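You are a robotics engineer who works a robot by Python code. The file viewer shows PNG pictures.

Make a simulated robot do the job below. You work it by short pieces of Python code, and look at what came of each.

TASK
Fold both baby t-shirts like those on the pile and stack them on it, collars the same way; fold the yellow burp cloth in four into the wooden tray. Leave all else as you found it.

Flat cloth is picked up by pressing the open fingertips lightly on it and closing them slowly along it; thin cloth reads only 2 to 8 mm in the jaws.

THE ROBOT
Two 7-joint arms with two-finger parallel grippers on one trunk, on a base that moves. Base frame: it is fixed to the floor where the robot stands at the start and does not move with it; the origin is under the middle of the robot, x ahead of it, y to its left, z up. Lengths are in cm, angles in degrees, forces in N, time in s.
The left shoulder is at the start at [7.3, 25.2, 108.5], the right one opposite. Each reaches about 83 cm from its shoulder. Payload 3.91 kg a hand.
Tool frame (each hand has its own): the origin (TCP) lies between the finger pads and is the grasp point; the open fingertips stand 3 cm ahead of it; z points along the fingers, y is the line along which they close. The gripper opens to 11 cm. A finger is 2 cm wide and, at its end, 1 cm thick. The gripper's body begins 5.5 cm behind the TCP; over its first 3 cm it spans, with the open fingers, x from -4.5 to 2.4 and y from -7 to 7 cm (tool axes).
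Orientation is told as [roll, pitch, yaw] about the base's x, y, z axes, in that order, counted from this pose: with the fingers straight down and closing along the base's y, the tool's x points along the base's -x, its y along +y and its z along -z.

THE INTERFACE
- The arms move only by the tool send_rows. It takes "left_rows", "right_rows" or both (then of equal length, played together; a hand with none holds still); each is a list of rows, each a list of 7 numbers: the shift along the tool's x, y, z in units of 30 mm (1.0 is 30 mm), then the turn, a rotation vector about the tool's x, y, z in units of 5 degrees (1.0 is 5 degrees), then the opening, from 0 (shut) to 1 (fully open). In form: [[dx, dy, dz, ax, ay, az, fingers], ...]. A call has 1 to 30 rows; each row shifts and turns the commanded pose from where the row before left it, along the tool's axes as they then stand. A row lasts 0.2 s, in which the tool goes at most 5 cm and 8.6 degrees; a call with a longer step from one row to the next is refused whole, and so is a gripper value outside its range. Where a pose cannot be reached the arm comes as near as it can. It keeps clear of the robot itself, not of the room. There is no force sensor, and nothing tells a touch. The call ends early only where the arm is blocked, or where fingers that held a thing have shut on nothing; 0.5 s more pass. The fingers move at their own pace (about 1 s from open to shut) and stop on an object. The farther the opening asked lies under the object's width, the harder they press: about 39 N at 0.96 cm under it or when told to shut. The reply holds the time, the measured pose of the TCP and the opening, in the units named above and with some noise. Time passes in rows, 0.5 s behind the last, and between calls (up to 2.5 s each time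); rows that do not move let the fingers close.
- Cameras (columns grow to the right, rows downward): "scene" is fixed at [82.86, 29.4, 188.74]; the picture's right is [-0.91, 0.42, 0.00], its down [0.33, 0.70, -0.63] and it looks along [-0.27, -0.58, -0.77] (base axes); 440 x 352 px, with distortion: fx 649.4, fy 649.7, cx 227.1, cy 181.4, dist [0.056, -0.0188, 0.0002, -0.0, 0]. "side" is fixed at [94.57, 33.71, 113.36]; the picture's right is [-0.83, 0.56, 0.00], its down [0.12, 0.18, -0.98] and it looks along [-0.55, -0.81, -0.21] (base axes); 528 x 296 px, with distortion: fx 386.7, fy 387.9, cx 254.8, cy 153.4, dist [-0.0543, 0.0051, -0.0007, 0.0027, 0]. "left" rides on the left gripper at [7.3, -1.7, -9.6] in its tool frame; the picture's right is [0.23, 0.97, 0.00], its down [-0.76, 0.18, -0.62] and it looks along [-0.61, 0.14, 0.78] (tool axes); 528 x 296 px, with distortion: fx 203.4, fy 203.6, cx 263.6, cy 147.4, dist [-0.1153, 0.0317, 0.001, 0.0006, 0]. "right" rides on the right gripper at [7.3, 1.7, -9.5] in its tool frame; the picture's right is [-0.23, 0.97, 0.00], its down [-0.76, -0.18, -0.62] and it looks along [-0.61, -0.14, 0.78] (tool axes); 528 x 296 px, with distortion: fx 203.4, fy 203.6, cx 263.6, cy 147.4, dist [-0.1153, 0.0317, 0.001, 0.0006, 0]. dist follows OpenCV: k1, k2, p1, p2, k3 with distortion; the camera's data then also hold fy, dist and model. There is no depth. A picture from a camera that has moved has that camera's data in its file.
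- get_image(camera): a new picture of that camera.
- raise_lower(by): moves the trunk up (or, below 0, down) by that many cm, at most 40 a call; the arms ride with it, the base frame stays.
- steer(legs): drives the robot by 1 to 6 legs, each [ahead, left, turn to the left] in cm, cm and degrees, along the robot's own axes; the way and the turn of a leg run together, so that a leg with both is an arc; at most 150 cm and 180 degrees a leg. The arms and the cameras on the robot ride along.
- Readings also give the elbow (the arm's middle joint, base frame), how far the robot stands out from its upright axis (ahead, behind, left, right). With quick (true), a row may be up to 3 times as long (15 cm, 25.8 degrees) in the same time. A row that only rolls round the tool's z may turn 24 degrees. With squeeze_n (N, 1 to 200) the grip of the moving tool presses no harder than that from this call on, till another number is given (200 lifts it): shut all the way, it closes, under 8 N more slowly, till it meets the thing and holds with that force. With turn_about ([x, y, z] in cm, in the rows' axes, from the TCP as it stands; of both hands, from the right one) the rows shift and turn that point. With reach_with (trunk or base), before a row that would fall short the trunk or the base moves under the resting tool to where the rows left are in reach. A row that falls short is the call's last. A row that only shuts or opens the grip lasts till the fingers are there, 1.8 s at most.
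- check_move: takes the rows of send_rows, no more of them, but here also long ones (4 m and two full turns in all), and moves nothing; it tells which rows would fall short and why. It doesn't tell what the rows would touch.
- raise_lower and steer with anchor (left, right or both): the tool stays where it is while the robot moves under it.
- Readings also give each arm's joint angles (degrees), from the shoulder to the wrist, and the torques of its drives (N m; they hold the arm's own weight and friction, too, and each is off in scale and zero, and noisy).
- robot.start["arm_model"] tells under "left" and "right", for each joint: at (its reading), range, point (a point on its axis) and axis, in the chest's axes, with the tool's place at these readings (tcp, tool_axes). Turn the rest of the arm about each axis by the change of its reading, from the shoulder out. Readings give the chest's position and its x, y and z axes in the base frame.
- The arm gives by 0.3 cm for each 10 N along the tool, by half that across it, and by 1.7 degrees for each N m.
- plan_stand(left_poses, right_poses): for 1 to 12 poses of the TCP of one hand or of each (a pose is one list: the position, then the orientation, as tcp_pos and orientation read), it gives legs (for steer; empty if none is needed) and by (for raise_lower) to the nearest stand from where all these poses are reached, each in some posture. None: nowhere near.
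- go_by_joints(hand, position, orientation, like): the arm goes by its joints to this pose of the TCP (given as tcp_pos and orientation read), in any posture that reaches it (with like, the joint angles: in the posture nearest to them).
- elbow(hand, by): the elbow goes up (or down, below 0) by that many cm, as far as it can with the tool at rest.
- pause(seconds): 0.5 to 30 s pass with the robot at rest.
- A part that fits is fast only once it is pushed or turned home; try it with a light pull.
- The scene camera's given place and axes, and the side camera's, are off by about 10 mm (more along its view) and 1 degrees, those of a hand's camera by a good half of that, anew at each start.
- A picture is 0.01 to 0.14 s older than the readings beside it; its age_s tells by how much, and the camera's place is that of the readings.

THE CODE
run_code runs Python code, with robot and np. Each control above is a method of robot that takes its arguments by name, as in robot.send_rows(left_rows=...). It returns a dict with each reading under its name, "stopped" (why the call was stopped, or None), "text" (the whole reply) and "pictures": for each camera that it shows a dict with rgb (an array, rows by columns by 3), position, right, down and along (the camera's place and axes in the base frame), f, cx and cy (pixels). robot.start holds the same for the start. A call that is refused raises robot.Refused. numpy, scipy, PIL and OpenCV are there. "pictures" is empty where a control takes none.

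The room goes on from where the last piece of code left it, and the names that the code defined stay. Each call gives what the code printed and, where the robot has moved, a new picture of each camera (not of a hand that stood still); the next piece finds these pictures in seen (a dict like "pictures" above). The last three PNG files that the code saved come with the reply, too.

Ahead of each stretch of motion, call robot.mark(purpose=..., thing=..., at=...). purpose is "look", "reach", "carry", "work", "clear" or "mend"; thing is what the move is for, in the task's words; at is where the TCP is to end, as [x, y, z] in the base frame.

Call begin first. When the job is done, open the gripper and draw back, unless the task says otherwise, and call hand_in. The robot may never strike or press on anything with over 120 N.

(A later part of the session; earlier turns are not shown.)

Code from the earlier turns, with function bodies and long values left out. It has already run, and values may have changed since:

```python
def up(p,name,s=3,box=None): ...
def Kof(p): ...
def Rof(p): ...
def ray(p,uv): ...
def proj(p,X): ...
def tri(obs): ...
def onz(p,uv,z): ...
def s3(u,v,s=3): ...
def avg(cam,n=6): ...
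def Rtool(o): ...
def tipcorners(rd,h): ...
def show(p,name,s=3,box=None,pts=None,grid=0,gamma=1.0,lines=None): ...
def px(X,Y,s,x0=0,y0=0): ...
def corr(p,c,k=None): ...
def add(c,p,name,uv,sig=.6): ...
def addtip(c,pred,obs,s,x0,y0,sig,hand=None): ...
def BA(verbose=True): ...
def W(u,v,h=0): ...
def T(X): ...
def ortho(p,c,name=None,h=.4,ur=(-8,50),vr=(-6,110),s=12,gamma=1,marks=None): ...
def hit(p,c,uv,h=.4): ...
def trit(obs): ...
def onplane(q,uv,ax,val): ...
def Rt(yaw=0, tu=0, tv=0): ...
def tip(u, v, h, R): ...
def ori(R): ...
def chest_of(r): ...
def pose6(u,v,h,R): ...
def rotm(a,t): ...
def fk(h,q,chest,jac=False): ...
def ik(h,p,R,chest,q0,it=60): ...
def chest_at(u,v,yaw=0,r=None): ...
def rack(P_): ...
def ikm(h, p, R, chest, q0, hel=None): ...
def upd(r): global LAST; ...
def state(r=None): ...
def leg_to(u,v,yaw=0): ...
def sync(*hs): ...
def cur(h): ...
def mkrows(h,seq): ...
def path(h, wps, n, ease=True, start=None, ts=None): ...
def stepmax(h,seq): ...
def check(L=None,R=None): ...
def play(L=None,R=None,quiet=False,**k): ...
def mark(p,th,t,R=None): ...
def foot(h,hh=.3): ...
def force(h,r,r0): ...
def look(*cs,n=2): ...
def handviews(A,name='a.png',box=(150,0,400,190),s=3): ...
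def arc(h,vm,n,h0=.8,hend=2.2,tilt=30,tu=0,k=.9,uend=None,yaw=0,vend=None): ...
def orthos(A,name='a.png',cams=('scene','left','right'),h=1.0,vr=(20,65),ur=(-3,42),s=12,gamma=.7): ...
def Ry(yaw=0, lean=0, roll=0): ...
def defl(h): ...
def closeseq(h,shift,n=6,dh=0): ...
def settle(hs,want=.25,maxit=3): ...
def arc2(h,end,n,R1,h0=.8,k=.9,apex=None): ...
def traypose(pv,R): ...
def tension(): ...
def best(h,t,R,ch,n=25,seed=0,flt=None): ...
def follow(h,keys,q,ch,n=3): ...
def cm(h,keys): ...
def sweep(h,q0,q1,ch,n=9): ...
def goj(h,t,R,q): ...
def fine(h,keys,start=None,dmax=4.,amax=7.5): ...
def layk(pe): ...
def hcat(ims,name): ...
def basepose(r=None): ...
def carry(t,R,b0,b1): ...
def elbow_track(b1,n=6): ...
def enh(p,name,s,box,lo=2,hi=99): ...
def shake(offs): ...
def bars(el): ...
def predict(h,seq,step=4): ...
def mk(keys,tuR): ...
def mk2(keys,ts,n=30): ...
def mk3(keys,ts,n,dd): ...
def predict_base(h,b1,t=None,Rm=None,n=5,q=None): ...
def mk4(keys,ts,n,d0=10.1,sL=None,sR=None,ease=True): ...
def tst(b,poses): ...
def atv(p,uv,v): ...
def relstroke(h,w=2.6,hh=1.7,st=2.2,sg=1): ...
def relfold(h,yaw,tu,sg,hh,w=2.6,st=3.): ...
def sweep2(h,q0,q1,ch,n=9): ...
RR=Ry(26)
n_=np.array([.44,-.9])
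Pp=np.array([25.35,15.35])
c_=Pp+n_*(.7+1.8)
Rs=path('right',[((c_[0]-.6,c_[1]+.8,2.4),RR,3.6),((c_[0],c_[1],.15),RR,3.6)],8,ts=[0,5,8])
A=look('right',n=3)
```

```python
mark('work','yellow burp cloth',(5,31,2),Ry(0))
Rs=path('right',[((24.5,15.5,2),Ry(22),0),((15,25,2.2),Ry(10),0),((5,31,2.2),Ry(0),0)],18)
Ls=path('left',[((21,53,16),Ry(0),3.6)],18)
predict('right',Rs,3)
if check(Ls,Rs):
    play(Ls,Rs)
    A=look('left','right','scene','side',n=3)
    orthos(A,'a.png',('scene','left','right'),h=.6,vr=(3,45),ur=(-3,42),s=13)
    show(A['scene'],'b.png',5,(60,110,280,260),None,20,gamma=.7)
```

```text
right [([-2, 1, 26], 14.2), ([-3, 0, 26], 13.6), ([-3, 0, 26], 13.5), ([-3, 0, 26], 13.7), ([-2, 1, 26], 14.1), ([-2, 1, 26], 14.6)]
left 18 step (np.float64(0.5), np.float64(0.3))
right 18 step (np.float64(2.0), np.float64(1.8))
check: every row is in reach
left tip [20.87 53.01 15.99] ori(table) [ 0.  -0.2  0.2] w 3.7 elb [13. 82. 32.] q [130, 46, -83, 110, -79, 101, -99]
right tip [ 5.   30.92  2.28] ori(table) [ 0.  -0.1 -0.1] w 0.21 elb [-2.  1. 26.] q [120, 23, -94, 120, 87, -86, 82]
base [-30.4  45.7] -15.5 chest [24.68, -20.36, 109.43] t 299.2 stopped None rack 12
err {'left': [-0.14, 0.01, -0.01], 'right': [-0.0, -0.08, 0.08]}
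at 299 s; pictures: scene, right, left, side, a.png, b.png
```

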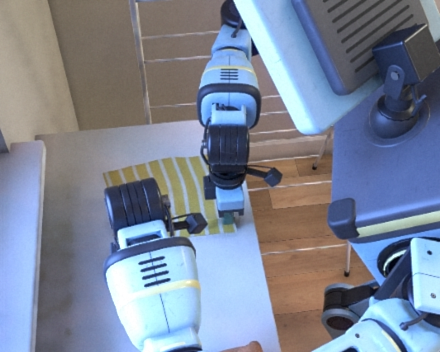

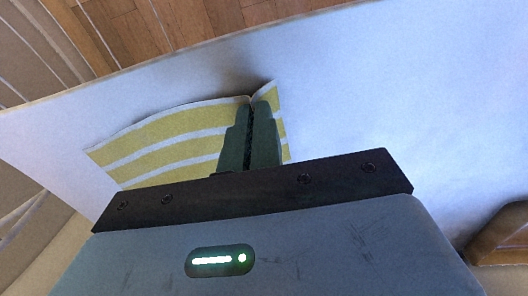

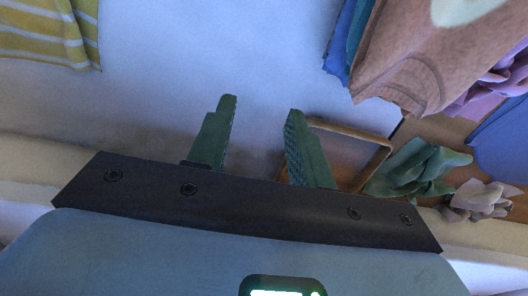

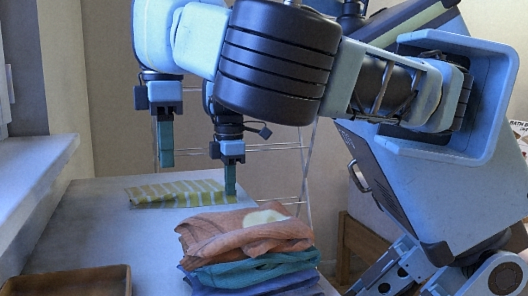

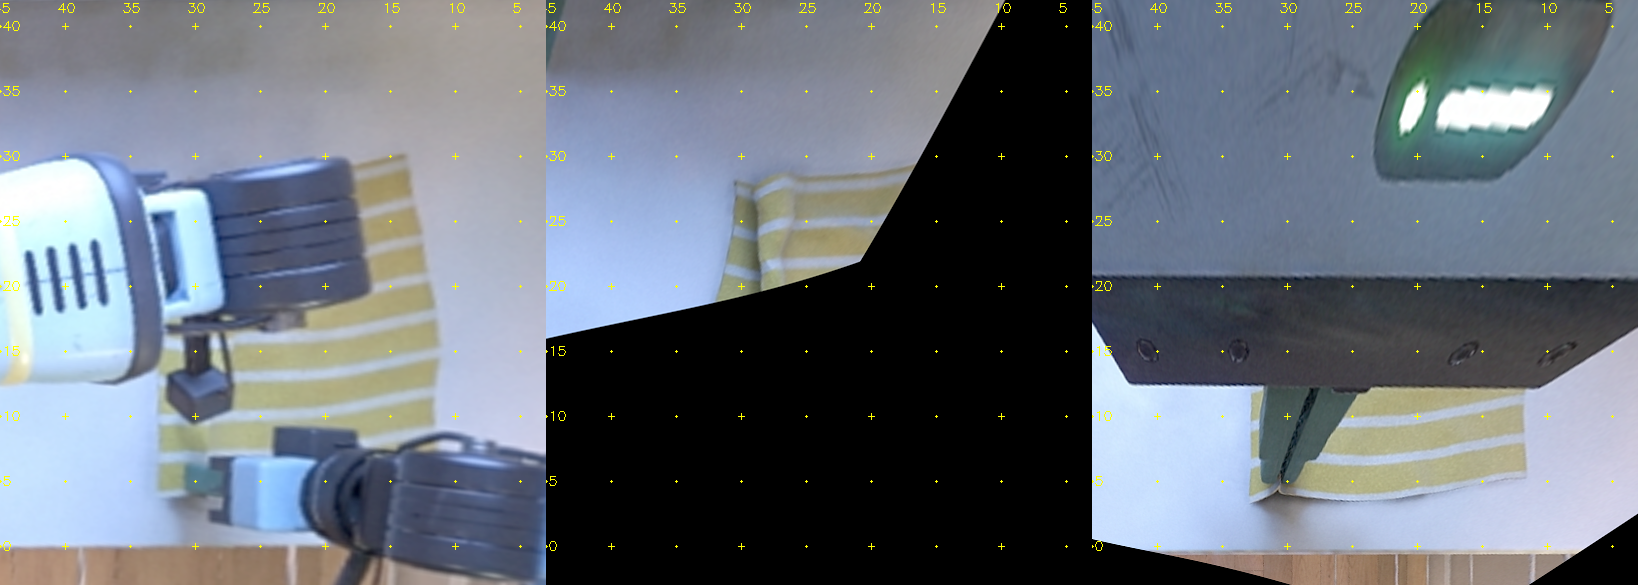

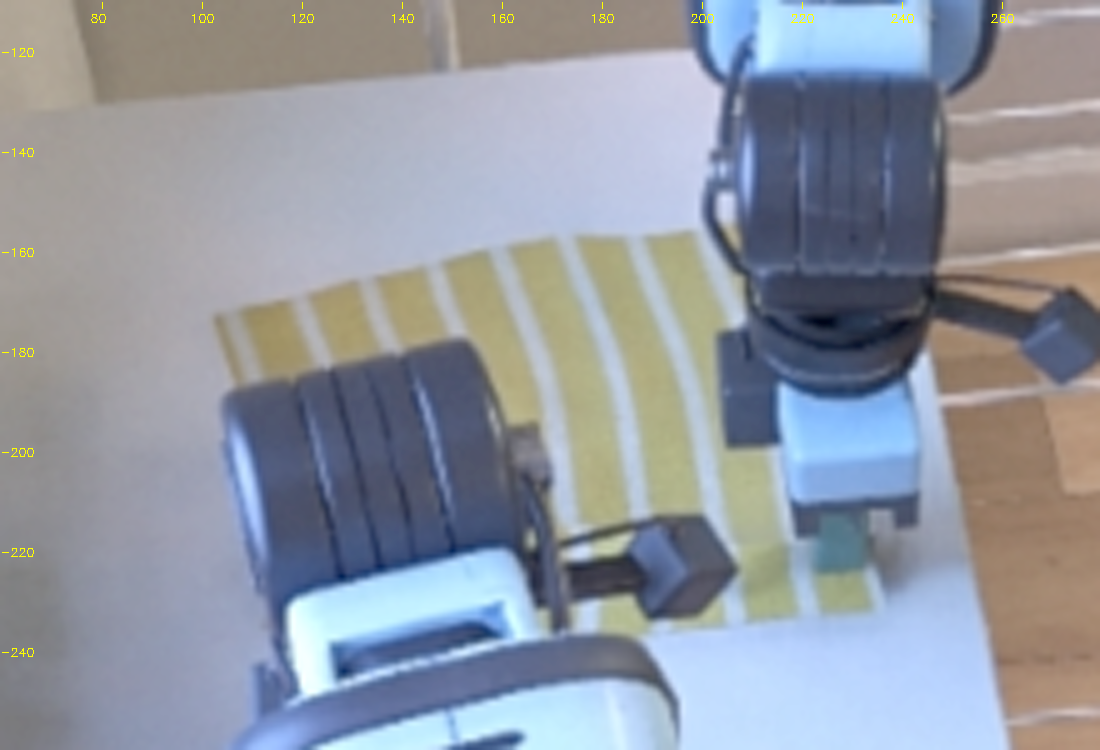

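```python
show(A['left'],'a.png',9,(0,0,130,90),None,10,gamma=.6);show(A['side'],'b.png',9,(110,165,250,220),None,10,gamma=.6)
for uv in[(101,71),(99,40),(98,5),(91,66),(85,40),(68,68)]: print(uv,hit(A['left'],'left',uv,.3))
print(trit([(A['left'],'left',(101,71)),(A['side'],'side',(130,209.5))]))
```

```text
(101, 71) [28.1 30.2  0.3]
(99, 40) [23.6 30.8  0.3]
(98, 5) [19.4 31.6  0.3]
(91, 66) [27.7 28.8  0.3]
(85, 40) [24.1 28.8  0.3]
(68, 68) [28.8 25.1  0.3]
(array([28.3, 29.9, -0. ]), [0.01, 0.01])
at 299 s; pictures: a.png, b.png
```

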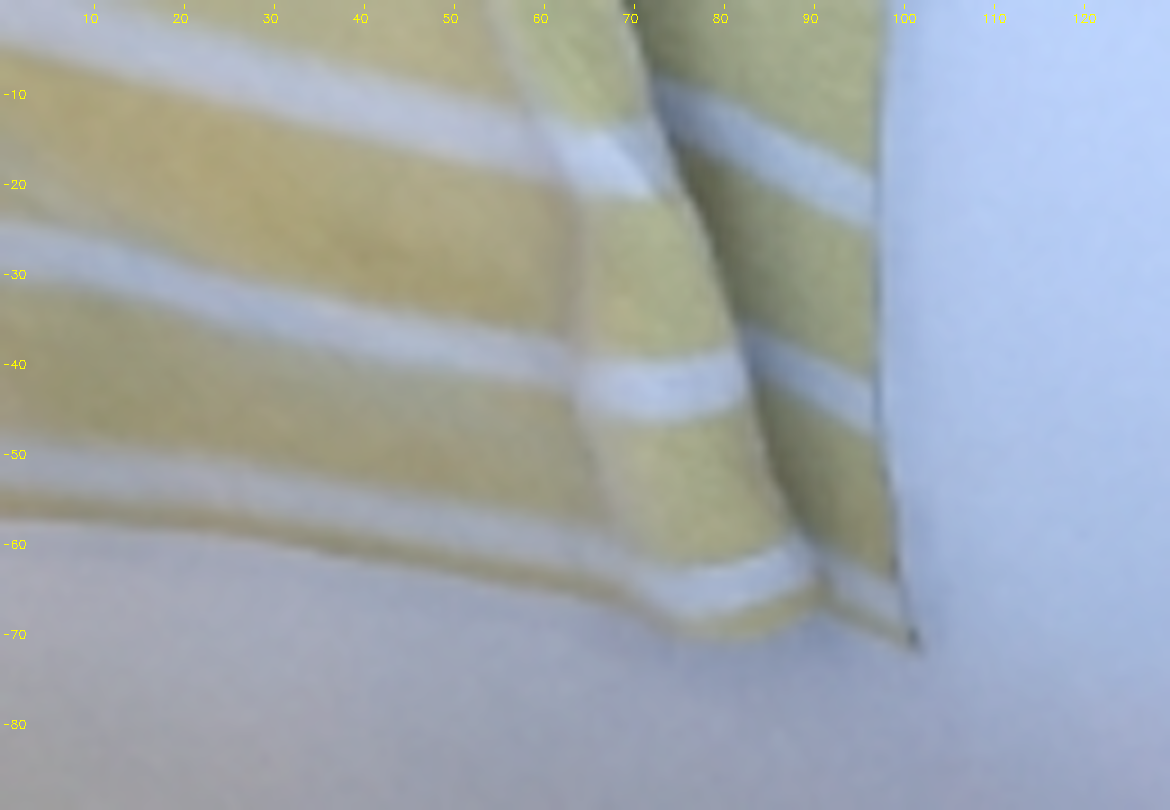

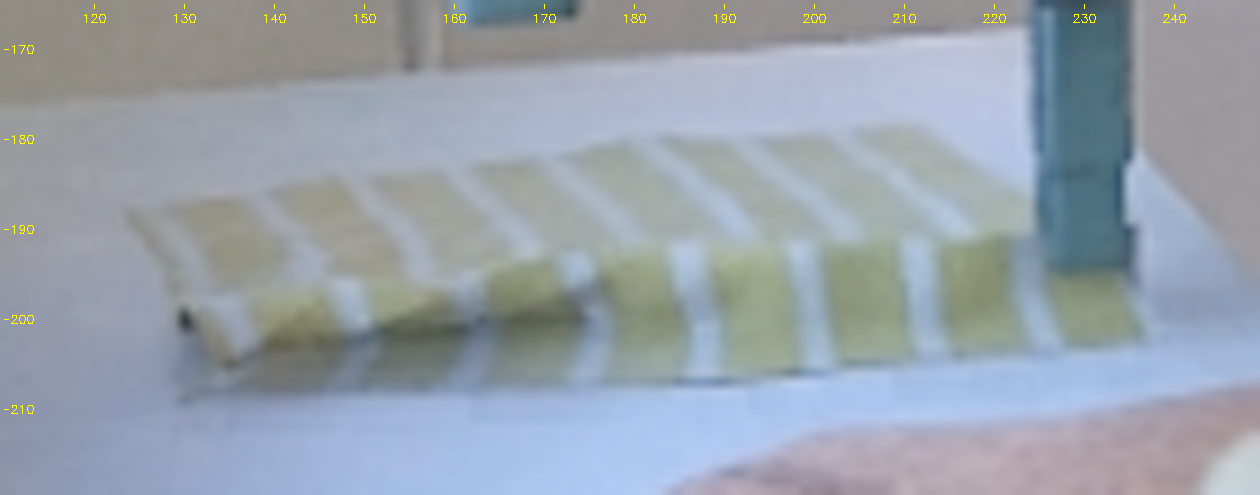

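```python
RL=Ry(-8,0)
Ls=path('left',[((23.5,34,6),RL,.5),((24,30.5,2),RL,0),((24,30.4,.35),RL,0)],13,ts=[0,8,11,13]);Rs=path('right',[((5,31,.35),Ry(0),0)],13)
L2=path('left',[((24.3,46.6,.35),RL,0)],8,start=Ls[-1]);R2=path('right',[((5,44.2,.35),Ry(0),2.4)],8,start=Rs[-1])
if check(Ls+L2,Rs+R2):
    mark('reach','yellow burp cloth',Ls[-1][0],RL);play(Ls,Rs);print(defl('left'),defl('right'))
    A=look('left','right',n=2);handviews(A,'a.png',(130,0,400,190))
```

```text
left 21 step (np.float64(3.2), np.float64(1.2))
right 21 step (np.float64(2.0), np.float64(0.0))
check: every row is in reach
left tip [23.85 30.4   0.67] ori(table) [-0.2  0.  -8.2] w 0.0 elb [16. 60. 25.] q [117, 7, -92, 72, -93, 86, -108]
right tip [ 5.02 30.99  0.75] ori(table) [ 0.  -0.3 -0.1] w 0.21 elb [-2.  1. 26.] q [119, 23, -97, 120, 85, -84, 82]
base [-30.4  45.7] -15.5 chest [24.61, -20.32, 109.45] t 302.0 stopped None rack 12
err {'left': [-0.15, 0.01, 0.32], 'right': [0.01, -0.01, 0.4]}
0.32 0.4
at 302 s; pictures: scene, right, left, side, a.png
```

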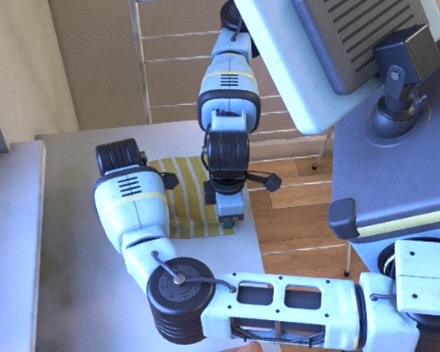

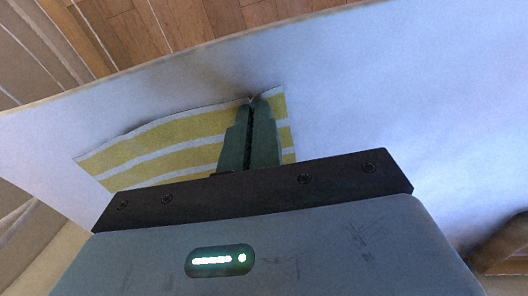

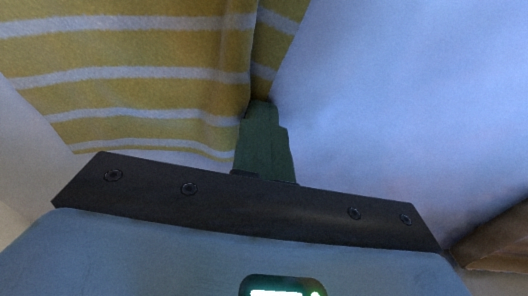

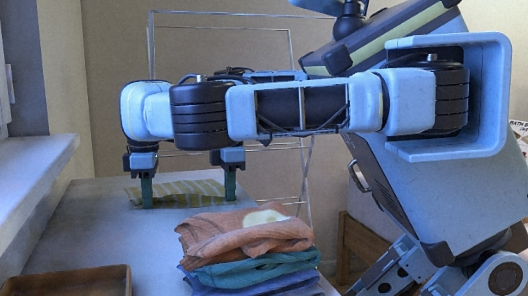

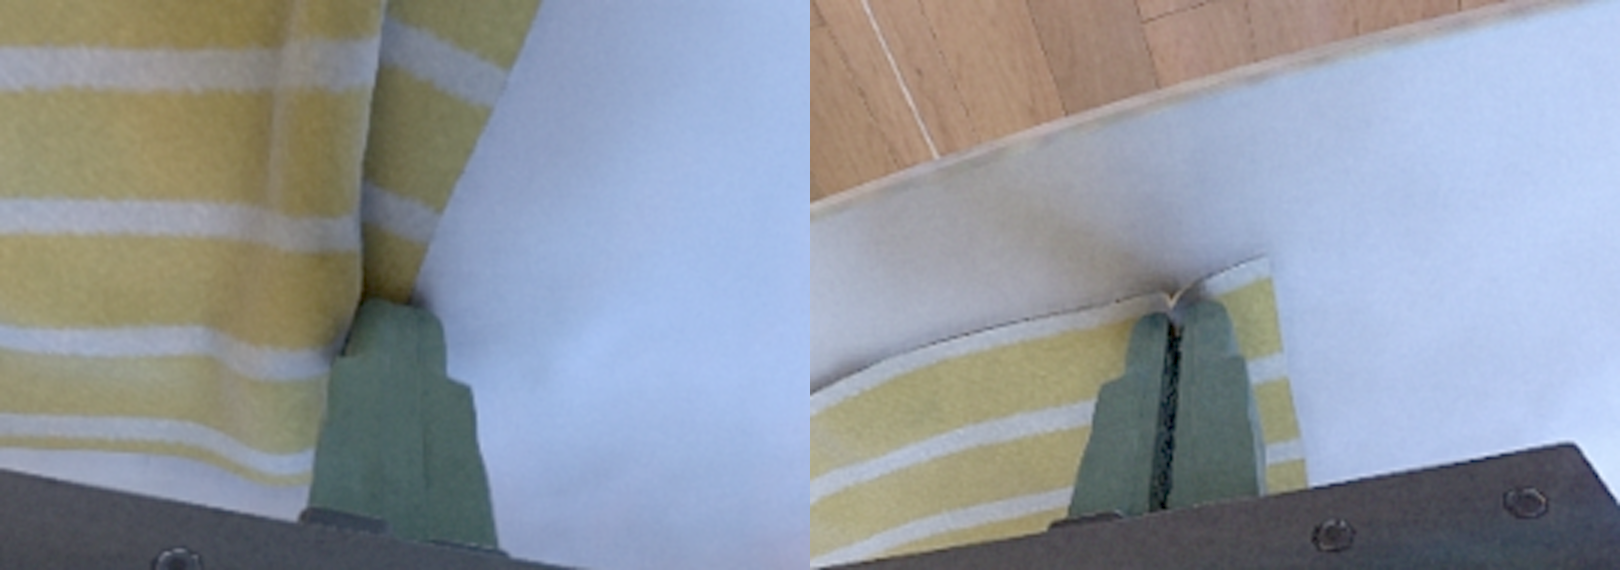

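```python
Ls=path('left',[((24.3,35,.45),RL,0)],5,False);Rs=path('right',[((5,32.4,.53),Ry(0),2.6)],5,False)
Ls+=path('left',[((24.6,46.5,.45),Ry(0),0)],9,start=Ls[-1]);Rs+=path('right',[((5,43.8,.53),Ry(0),2.6)],9,start=Rs[-1])
mark('work','yellow burp cloth',Ls[-1][0],RL);play(Ls,Rs);print(defl('left'),defl('right'))
A=look('left','right','scene','side',n=3)
orthos(A,'a.png',('scene','left','right'),h=.4,vr=(15,55),ur=(-3,38),s=14)
show(A['side'],'b.png',7,(90,165,280,250),None,10,gamma=.6);handviews(A,'c.png',(130,0,400,190))
```

```text
left tip [24.47 46.44  0.69] ori(table) [-0.3 -0.2 -0.1] w 0.0 elb [16. 76. 25.] q [117, 34, -93, 98, -94, 85, -101]
right tip [ 5.   43.68  0.72] ori(table) [-0.  -0.2 -0.3] w 2.63 elb [ 3. 13. 25.] q [118, 1, -95, 107, 85, -86, 92]
base [-30.4  45.7] -15.5 chest [24.6, -20.33, 109.53] t 305.2 stopped None rack 23
err {'left': [-0.14, -0.04, 0.24], 'right': [-0.02, -0.12, 0.19]}
0.24 0.19
at 305 s; pictures: scene, right, left, side, a.png, b.png, c.png
```

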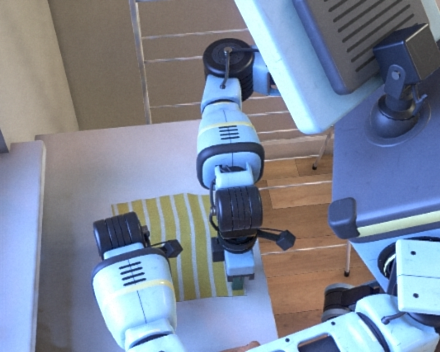

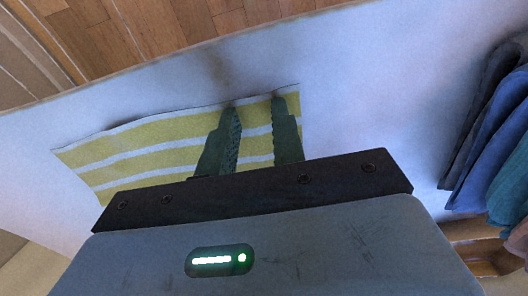

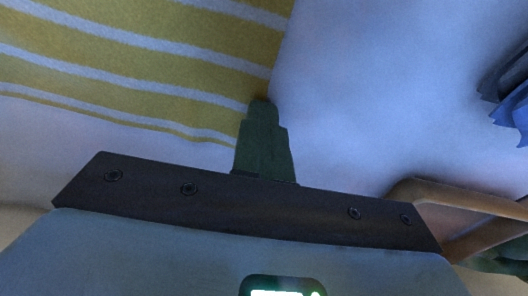

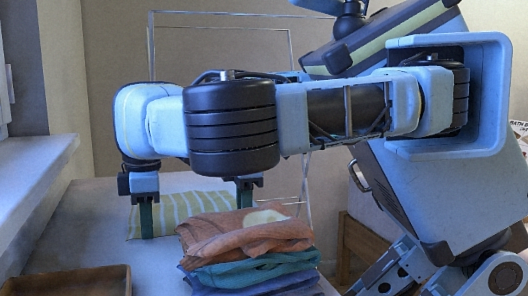

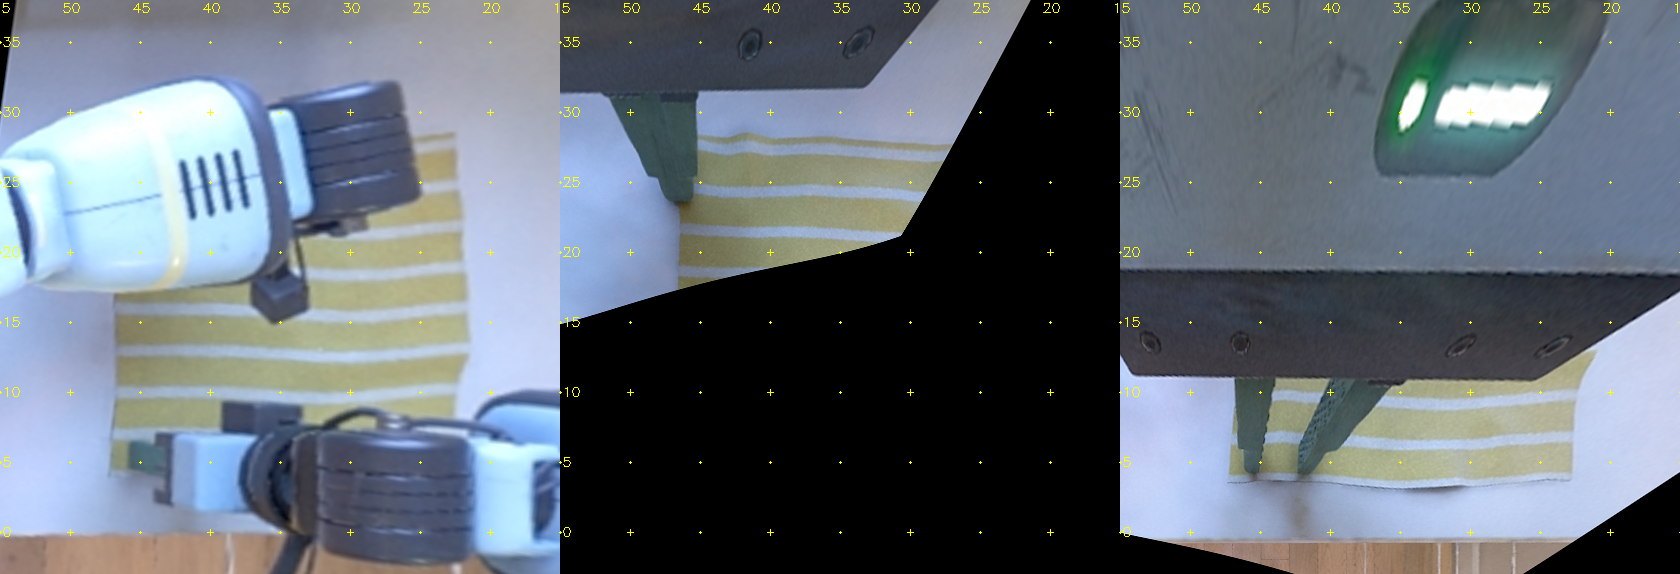

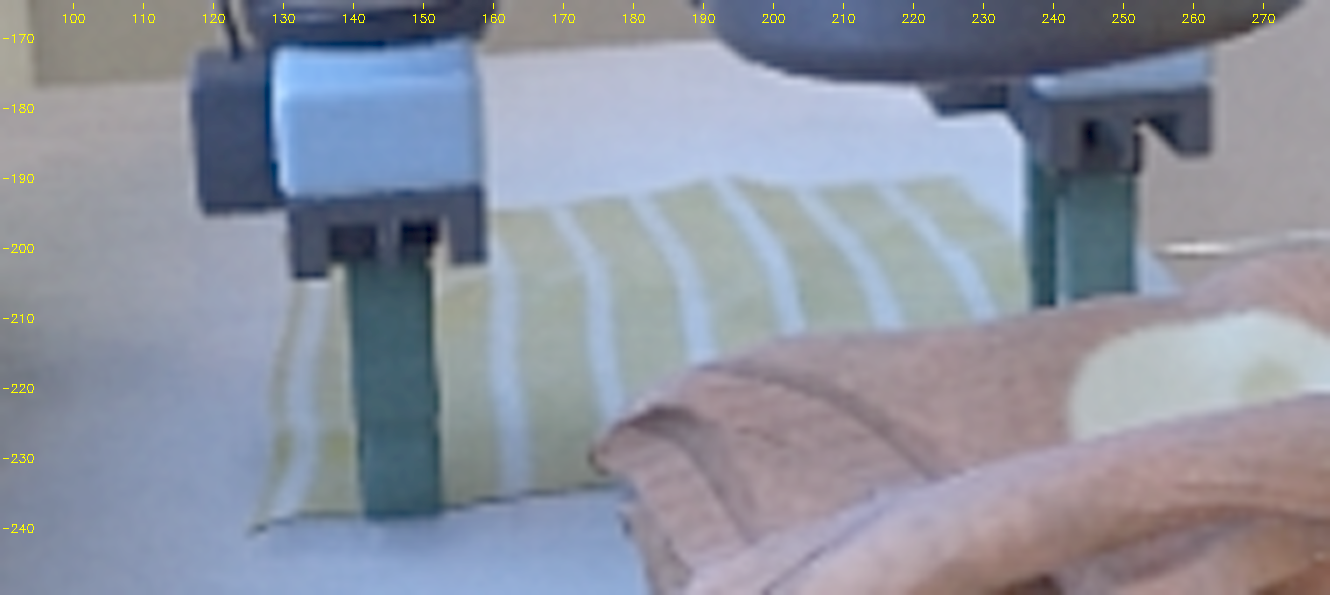

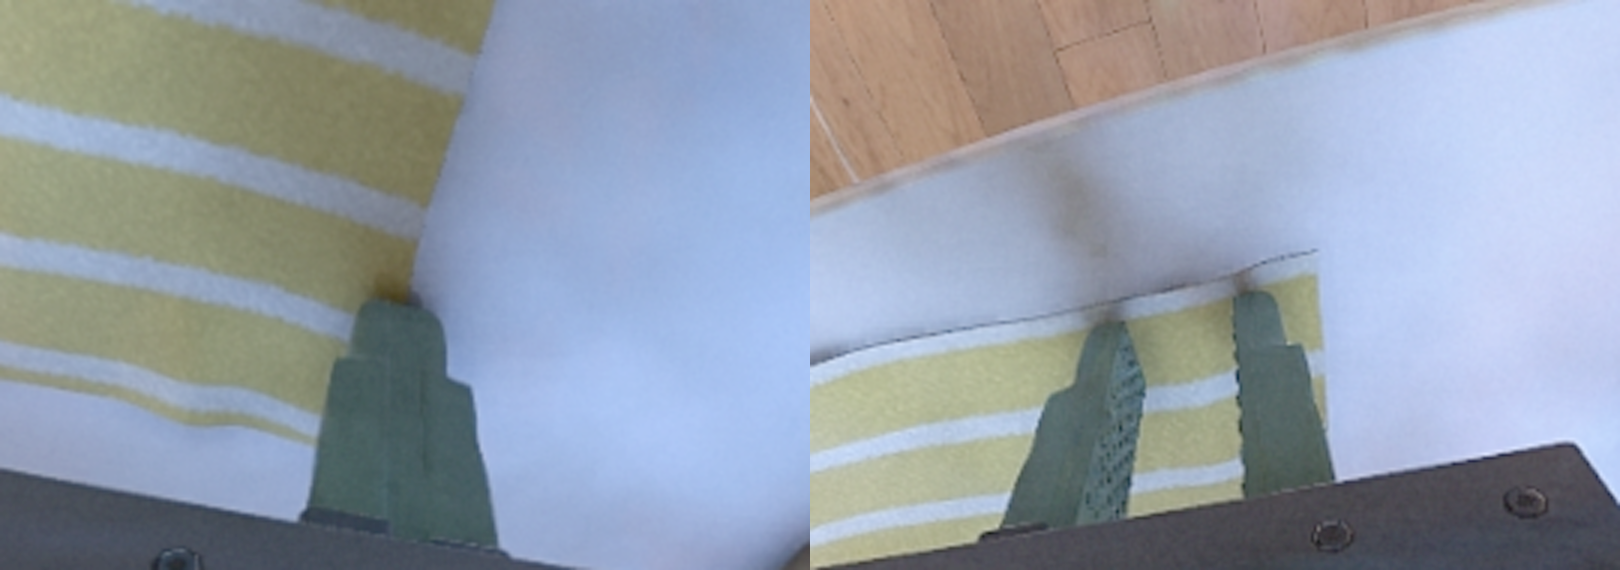

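```python
RL=Ry(1);RR=Ry(-1)
Ls=path('left',[((24.8,45.8,2.6),RL,1.5),((26.2,36,3),RL,4),((26.4,34.45,1.6),RL,4),((26.4,34.45,.42),RL,4)],12,ts=[0,2.5,8,10,12])
Rs=path('right',[((5,43.2,2.6),RR,2.8),((5.4,36.2,3),RR,4),((5.5,34.9,1.6),RR,4),((5.5,34.9,.47),RR,4)],12,ts=[0,2.5,8,10,12])
if check(Ls,Rs):
    mark('reach','yellow burp cloth',Ls[-1][0],RL);play(Ls,Rs);print(defl('left'),defl('right'))
    A=look('left','right','scene',n=3);orthos(A,'a.png',('scene','left','right'),h=.4,vr=(18,52),ur=(-1,33),s=16);handviews(A,'c.png',(130,0,400,190))
```

```text
left 12 step (np.float64(2.9), np.float64(0.4))
right 12 step (np.float64(2.0), np.float64(0.4))
check: every row is in reach
left tip [26.26 34.49  0.69] ori(table) [-0.1 -0.1  1. ] w 4.0 elb [16. 64. 25.] q [117, 13, -93, 74, -92, 86, -102]
right tip [ 5.5  34.86  0.68] ori(table) [ 0.1 -0.3 -1.1] w 3.84 elb [-0.  5. 25.] q [118, 16, -96, 116, 84, -86, 86]
base [-30.4  45.7] -15.5 chest [24.6, -20.34, 109.58] t 307.8 stopped None rack 15
err {'left': [-0.14, 0.05, 0.27], 'right': [-0.02, -0.04, 0.21]}
0.27 0.21
at 308 s; pictures: scene, right, left, side, a.png, c.png
```

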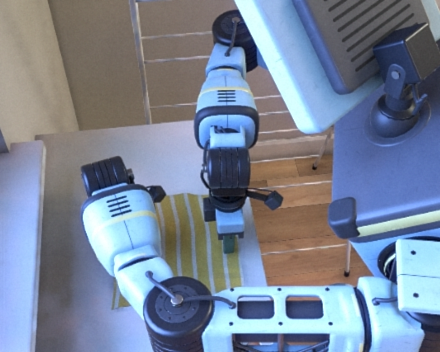

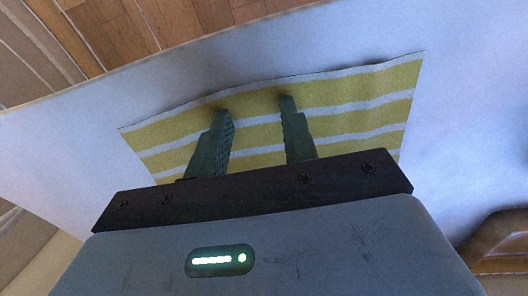

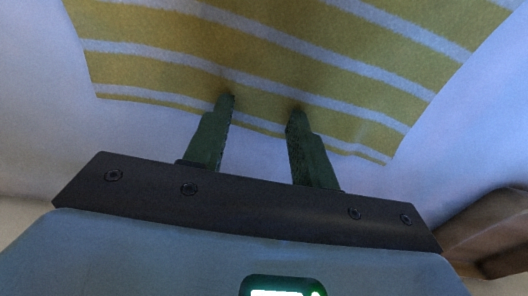

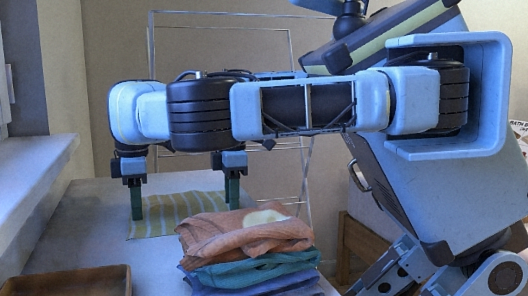

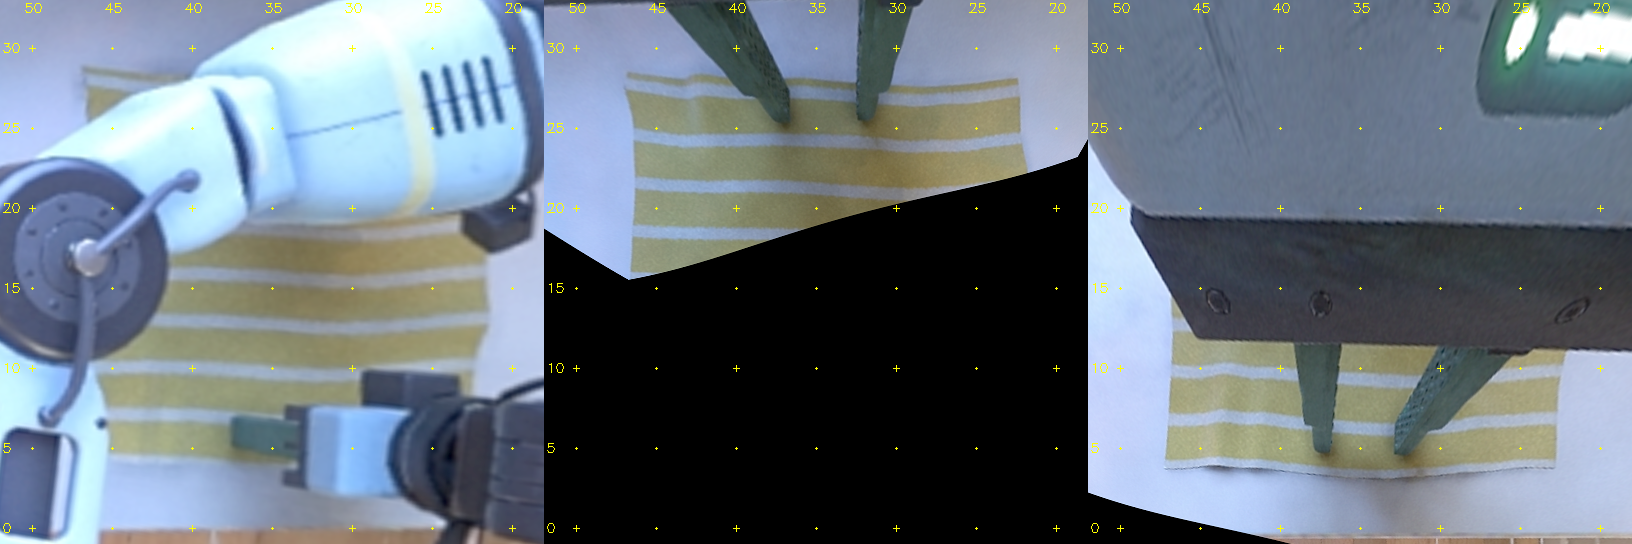

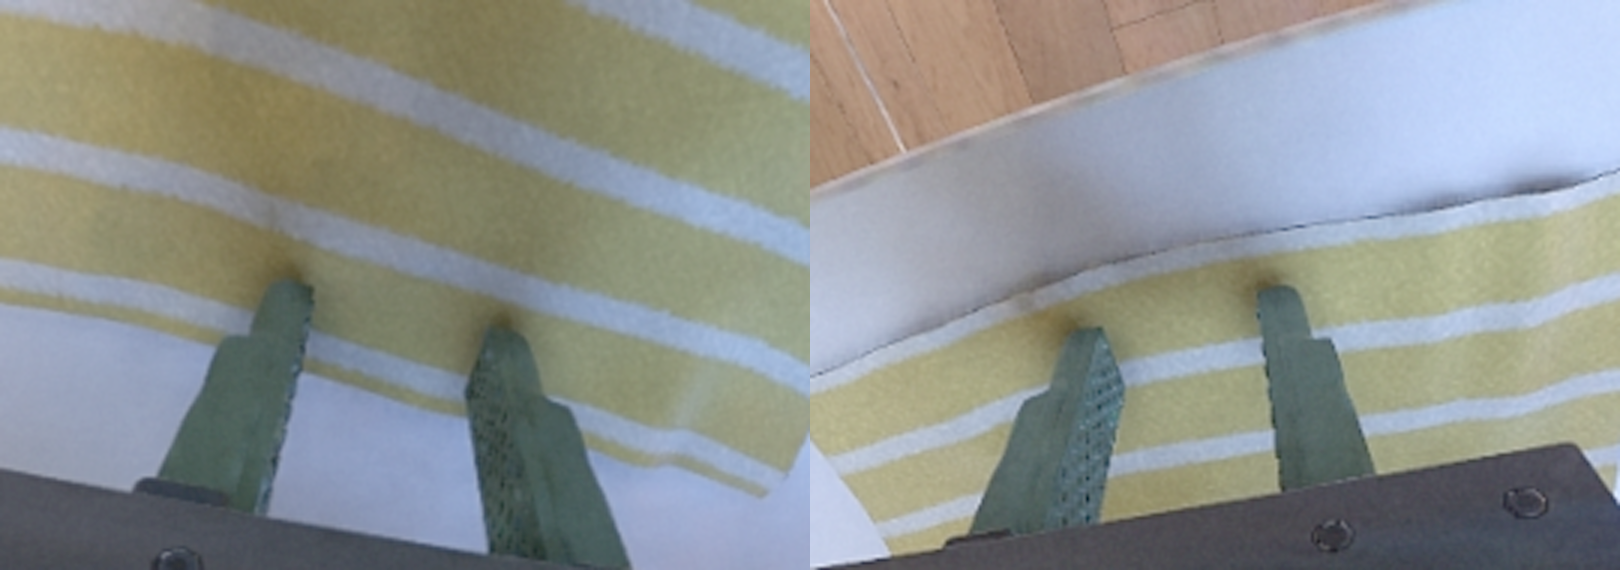

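```python
mark('work','yellow burp cloth',(26.4,31,12),RL)
play(closeseq('left',0,10,0),closeseq('right',0,10,-.03))
A=look('left','right','scene',n=3);orthos(A,'a.png',('scene','left','right'),h=.4,vr=(18,52),ur=(-1,33),s=16);handviews(A,'c.png',(130,0,400,190))
```

```text
left tip [26.23 34.44  0.68] ori(table) [ 0.1 -0.3  1.2] w 0.22 elb [16. 64. 25.] q [117, 13, -93, 74, -93, 86, -102]
right tip [ 5.47 34.88  0.68] ori(table) [-0.1 -0.1 -0.8] w 0.2 elb [-0.  5. 25.] q [118, 16, -95, 116, 85, -86, 86]
base [-30.4  45.7] -15.5 chest [24.61, -20.31, 109.57] t 330.8 stopped None rack 15
err {'left': [-0.19, -0.01, 0.26], 'right': [-0.04, -0.02, 0.24]}
at 333 s; pictures: scene, right, left, side, a.png, c.png
```

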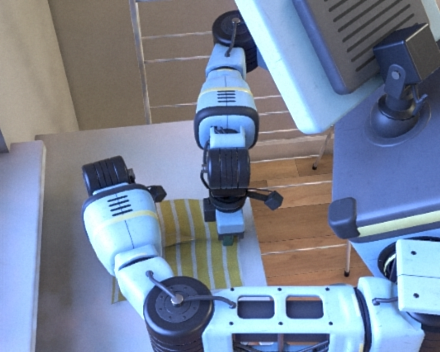

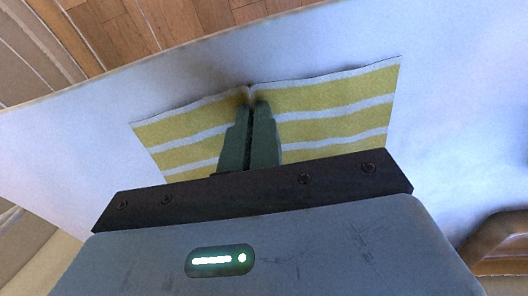

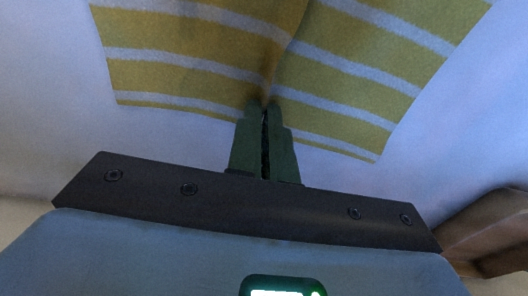

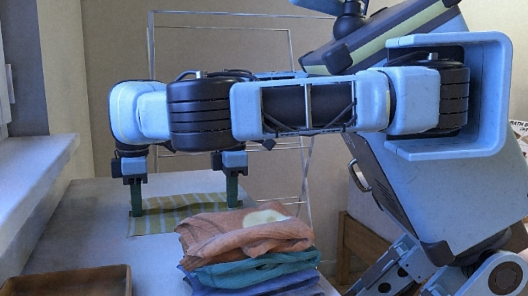

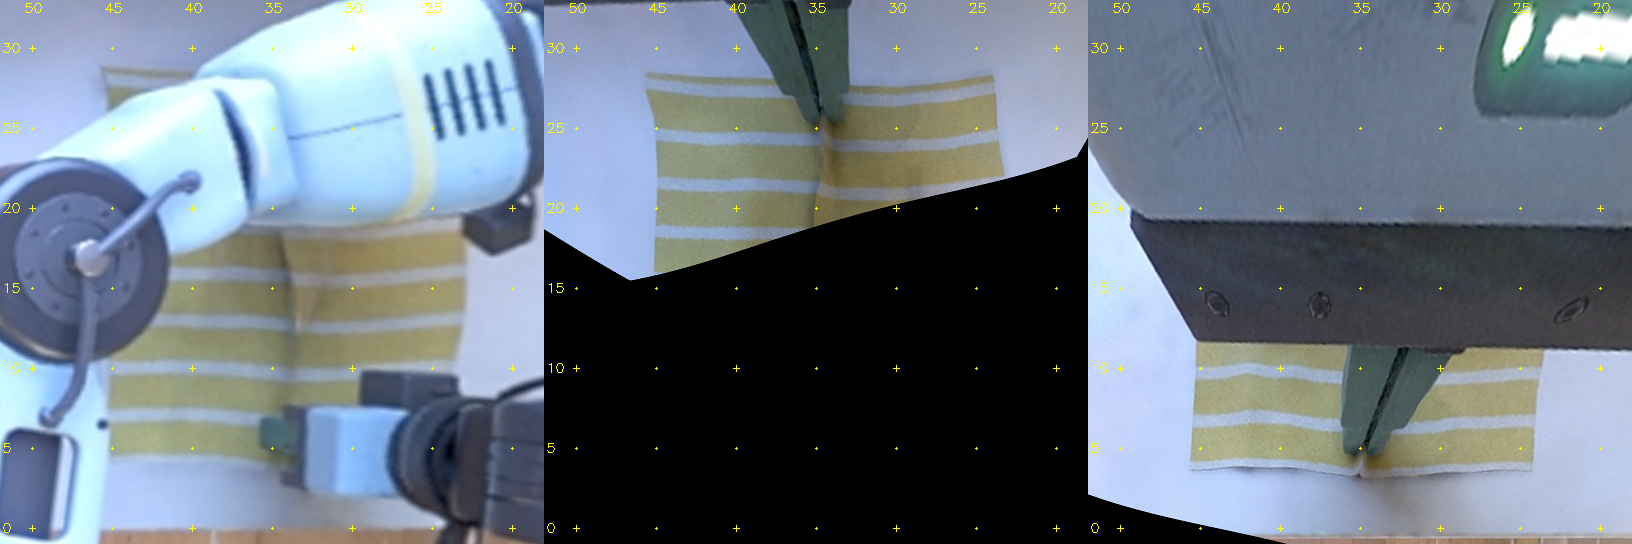

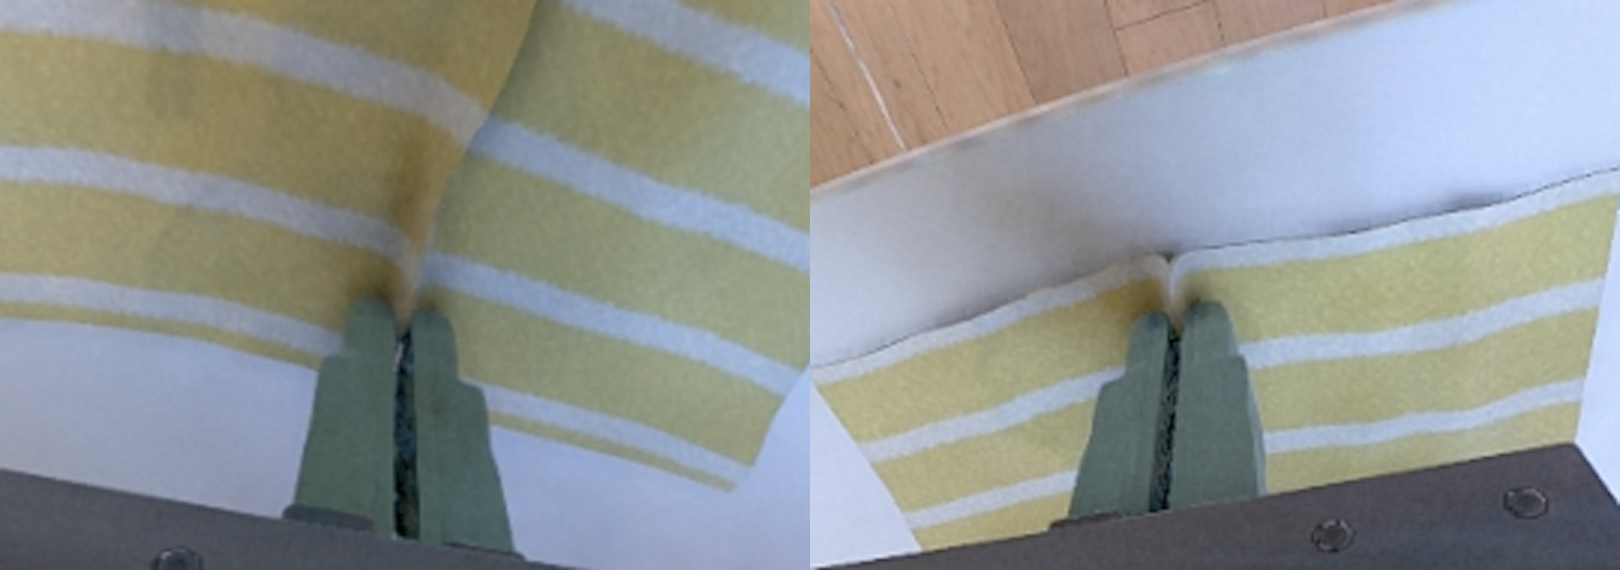

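```python
Ls=path('left',[((26.5,33.8,5),RL,0),((26.6,31,13),Rt(1,4,-4),0)],11);Rs=path('right',[((5.4,34.1,5),RR,0),((5.4,31,13),Rt(-1,0,-6),0)],11)
predict('right',Rs,3)
if check(Ls,Rs):
    play(Ls,Rs)
    A=look('left','right','side',n=2);show(A['side'],'b.png',7,(90,110,280,250),None,10,gamma=.6);handviews(A,'c.png',(130,0,400,190))
```

```text
right [([0, 4, 27], 17.8), ([-1, 4, 29], 18.2), ([-1, 3, 32], 15.9)]
left 11 step (np.float64(1.5), np.float64(1.0))
right 11 step (np.float64(1.5), np.float64(1.0))
check: every row is in reach
left tip [26.41 31.08 12.99] ori(table) [-4.2 -3.9  1.3] w 0.22 elb [16. 62. 31.] q [127, 10, -86, 73, -88, 92, -101]
right tip [ 5.29 31.   12.99] ori(table) [-6.1  0.1 -0.8] w 0.2 elb [-1.  3. 33.] q [131, 19, -86, 116, 101, -98, 84]
base [-30.4  45.7] -15.5 chest [24.65, -20.35, 109.53] t 339.9 stopped None rack 11
err {'left': [-0.19, 0.09, -0.01], 'right': [-0.1, 0.0, -0.01]}
at 341 s; pictures: scene, right, left, side, b.png, c.png
```

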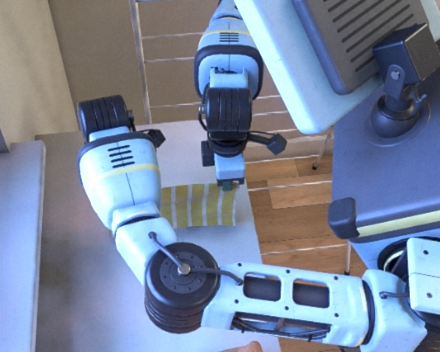

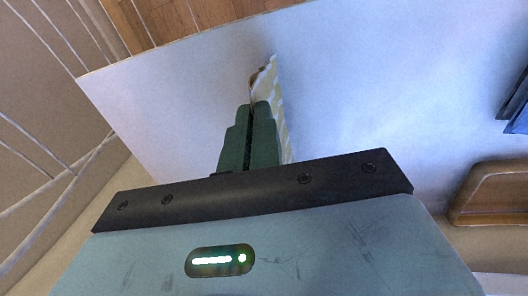

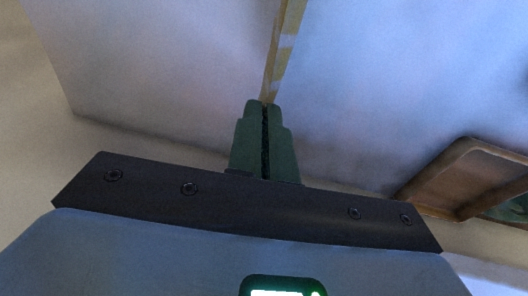

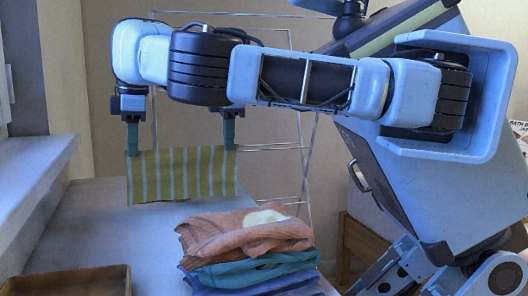

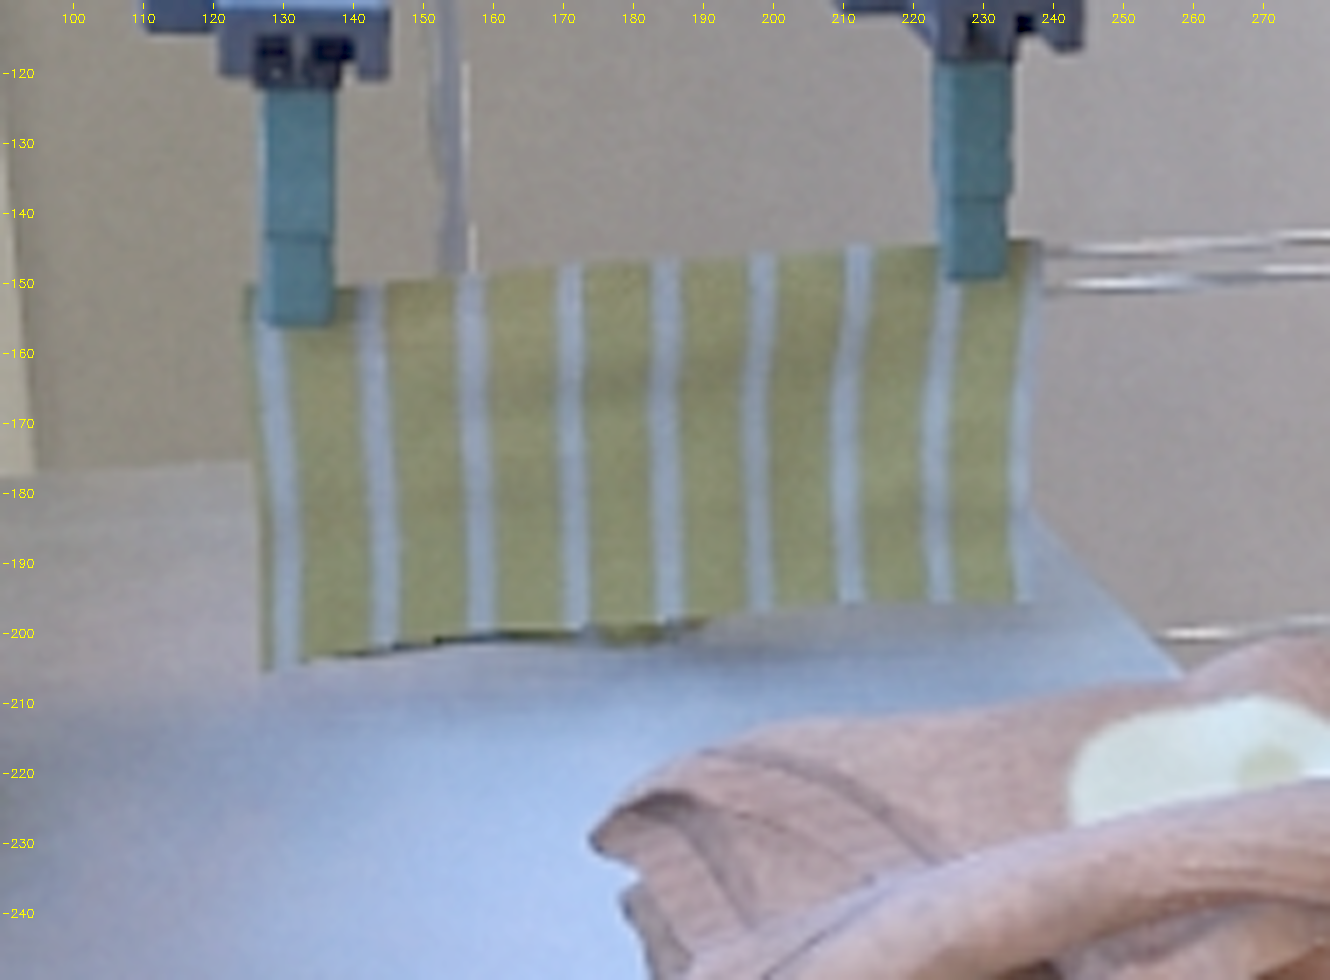

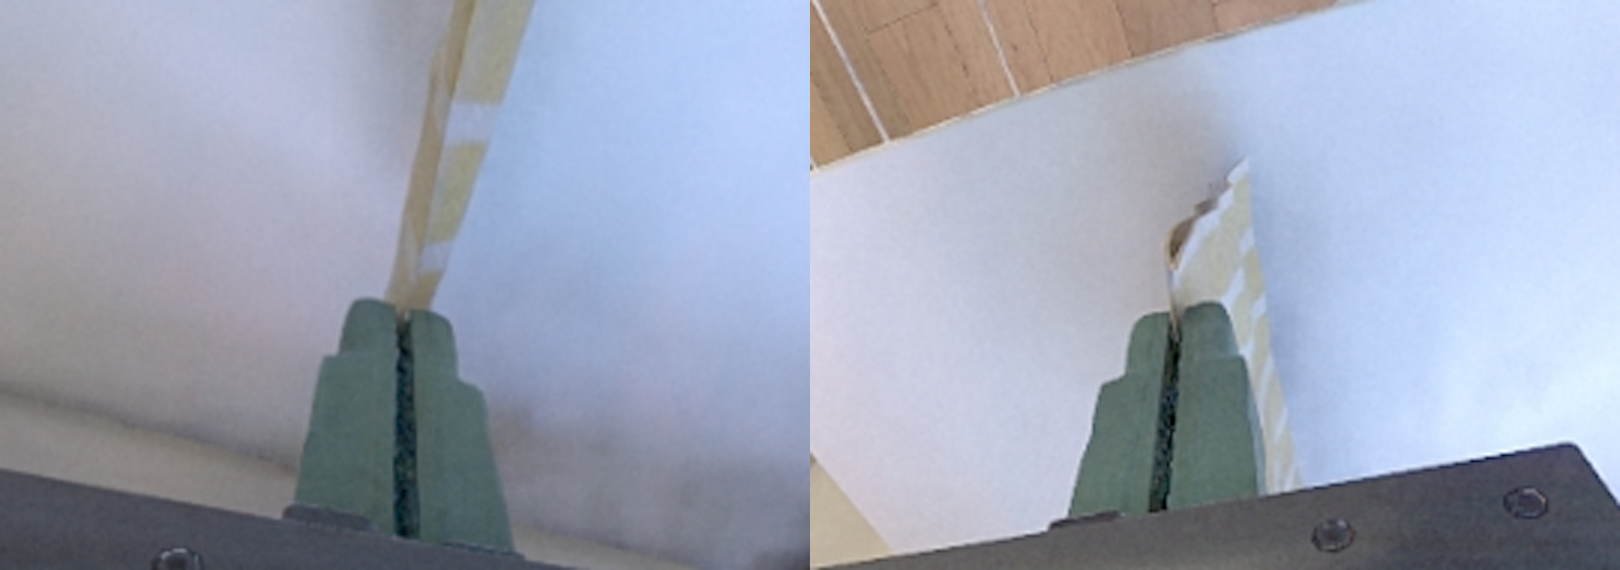

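```python
kk=[(33.5,11.3,.3),(36.7,9,.5),(40.5,5.4,.8),(43.8,2.5,1),(45.2,1.4,1)]
for tR in(-16,-10,-4):
    Ls=path('left',[((26.6,v,hh),Rt(0,4,-4-18*f),0) for v,hh,f in kk],14);Rs=path('right',[((5.4,v,hh),Rt(0,0,-6+(tR+6)*f),0) for v,hh,f in kk],14)
    if check(Ls+[((26.6,48.5,1.6),Rt(0,4,-5),2.6)],Rs+[((5.4,48.5,1.6),Rt(0,0,0),2.6)]): break
print(tR)
mark('work','yellow burp cloth',Ls[-1][0],Ls[-1][1]);play(Ls,Rs)
A=look('left','right','side','scene',n=2);orthos(A,'a.png',('scene','left','right'),h=.6,vr=(24,54),ur=(-1,33),s=16);handviews(A,'c.png',(130,0,400,190))
```

```text
left 15 step (np.float64(2.5), np.float64(17.0))
right 15 step (np.float64(2.5), np.float64(16.0))
check: every row is in reach
-16
left tip [26.5  45.25  1.39] ori(table) [-21.9  -3.7   0.8] w 0.22 elb [13. 82. 23.] q [110, 45, -85, 103, -95, 67, -108]
right tip [ 5.37 45.12  1.37] ori(table) [-15.8   0.1  -0.1] w 0.2 elb [ 3. 21. 28.] q [123, -13, -99, 94, 92, -96, 92]
base [-30.4  45.7] -15.5 chest [24.65, -20.36, 109.49] t 344.1 stopped None rack 29
err {'left': [-0.09, 0.04, -0.0], 'right': [-0.02, -0.09, -0.02]}
at 344 s; pictures: scene, right, left, side, a.png, c.png
```

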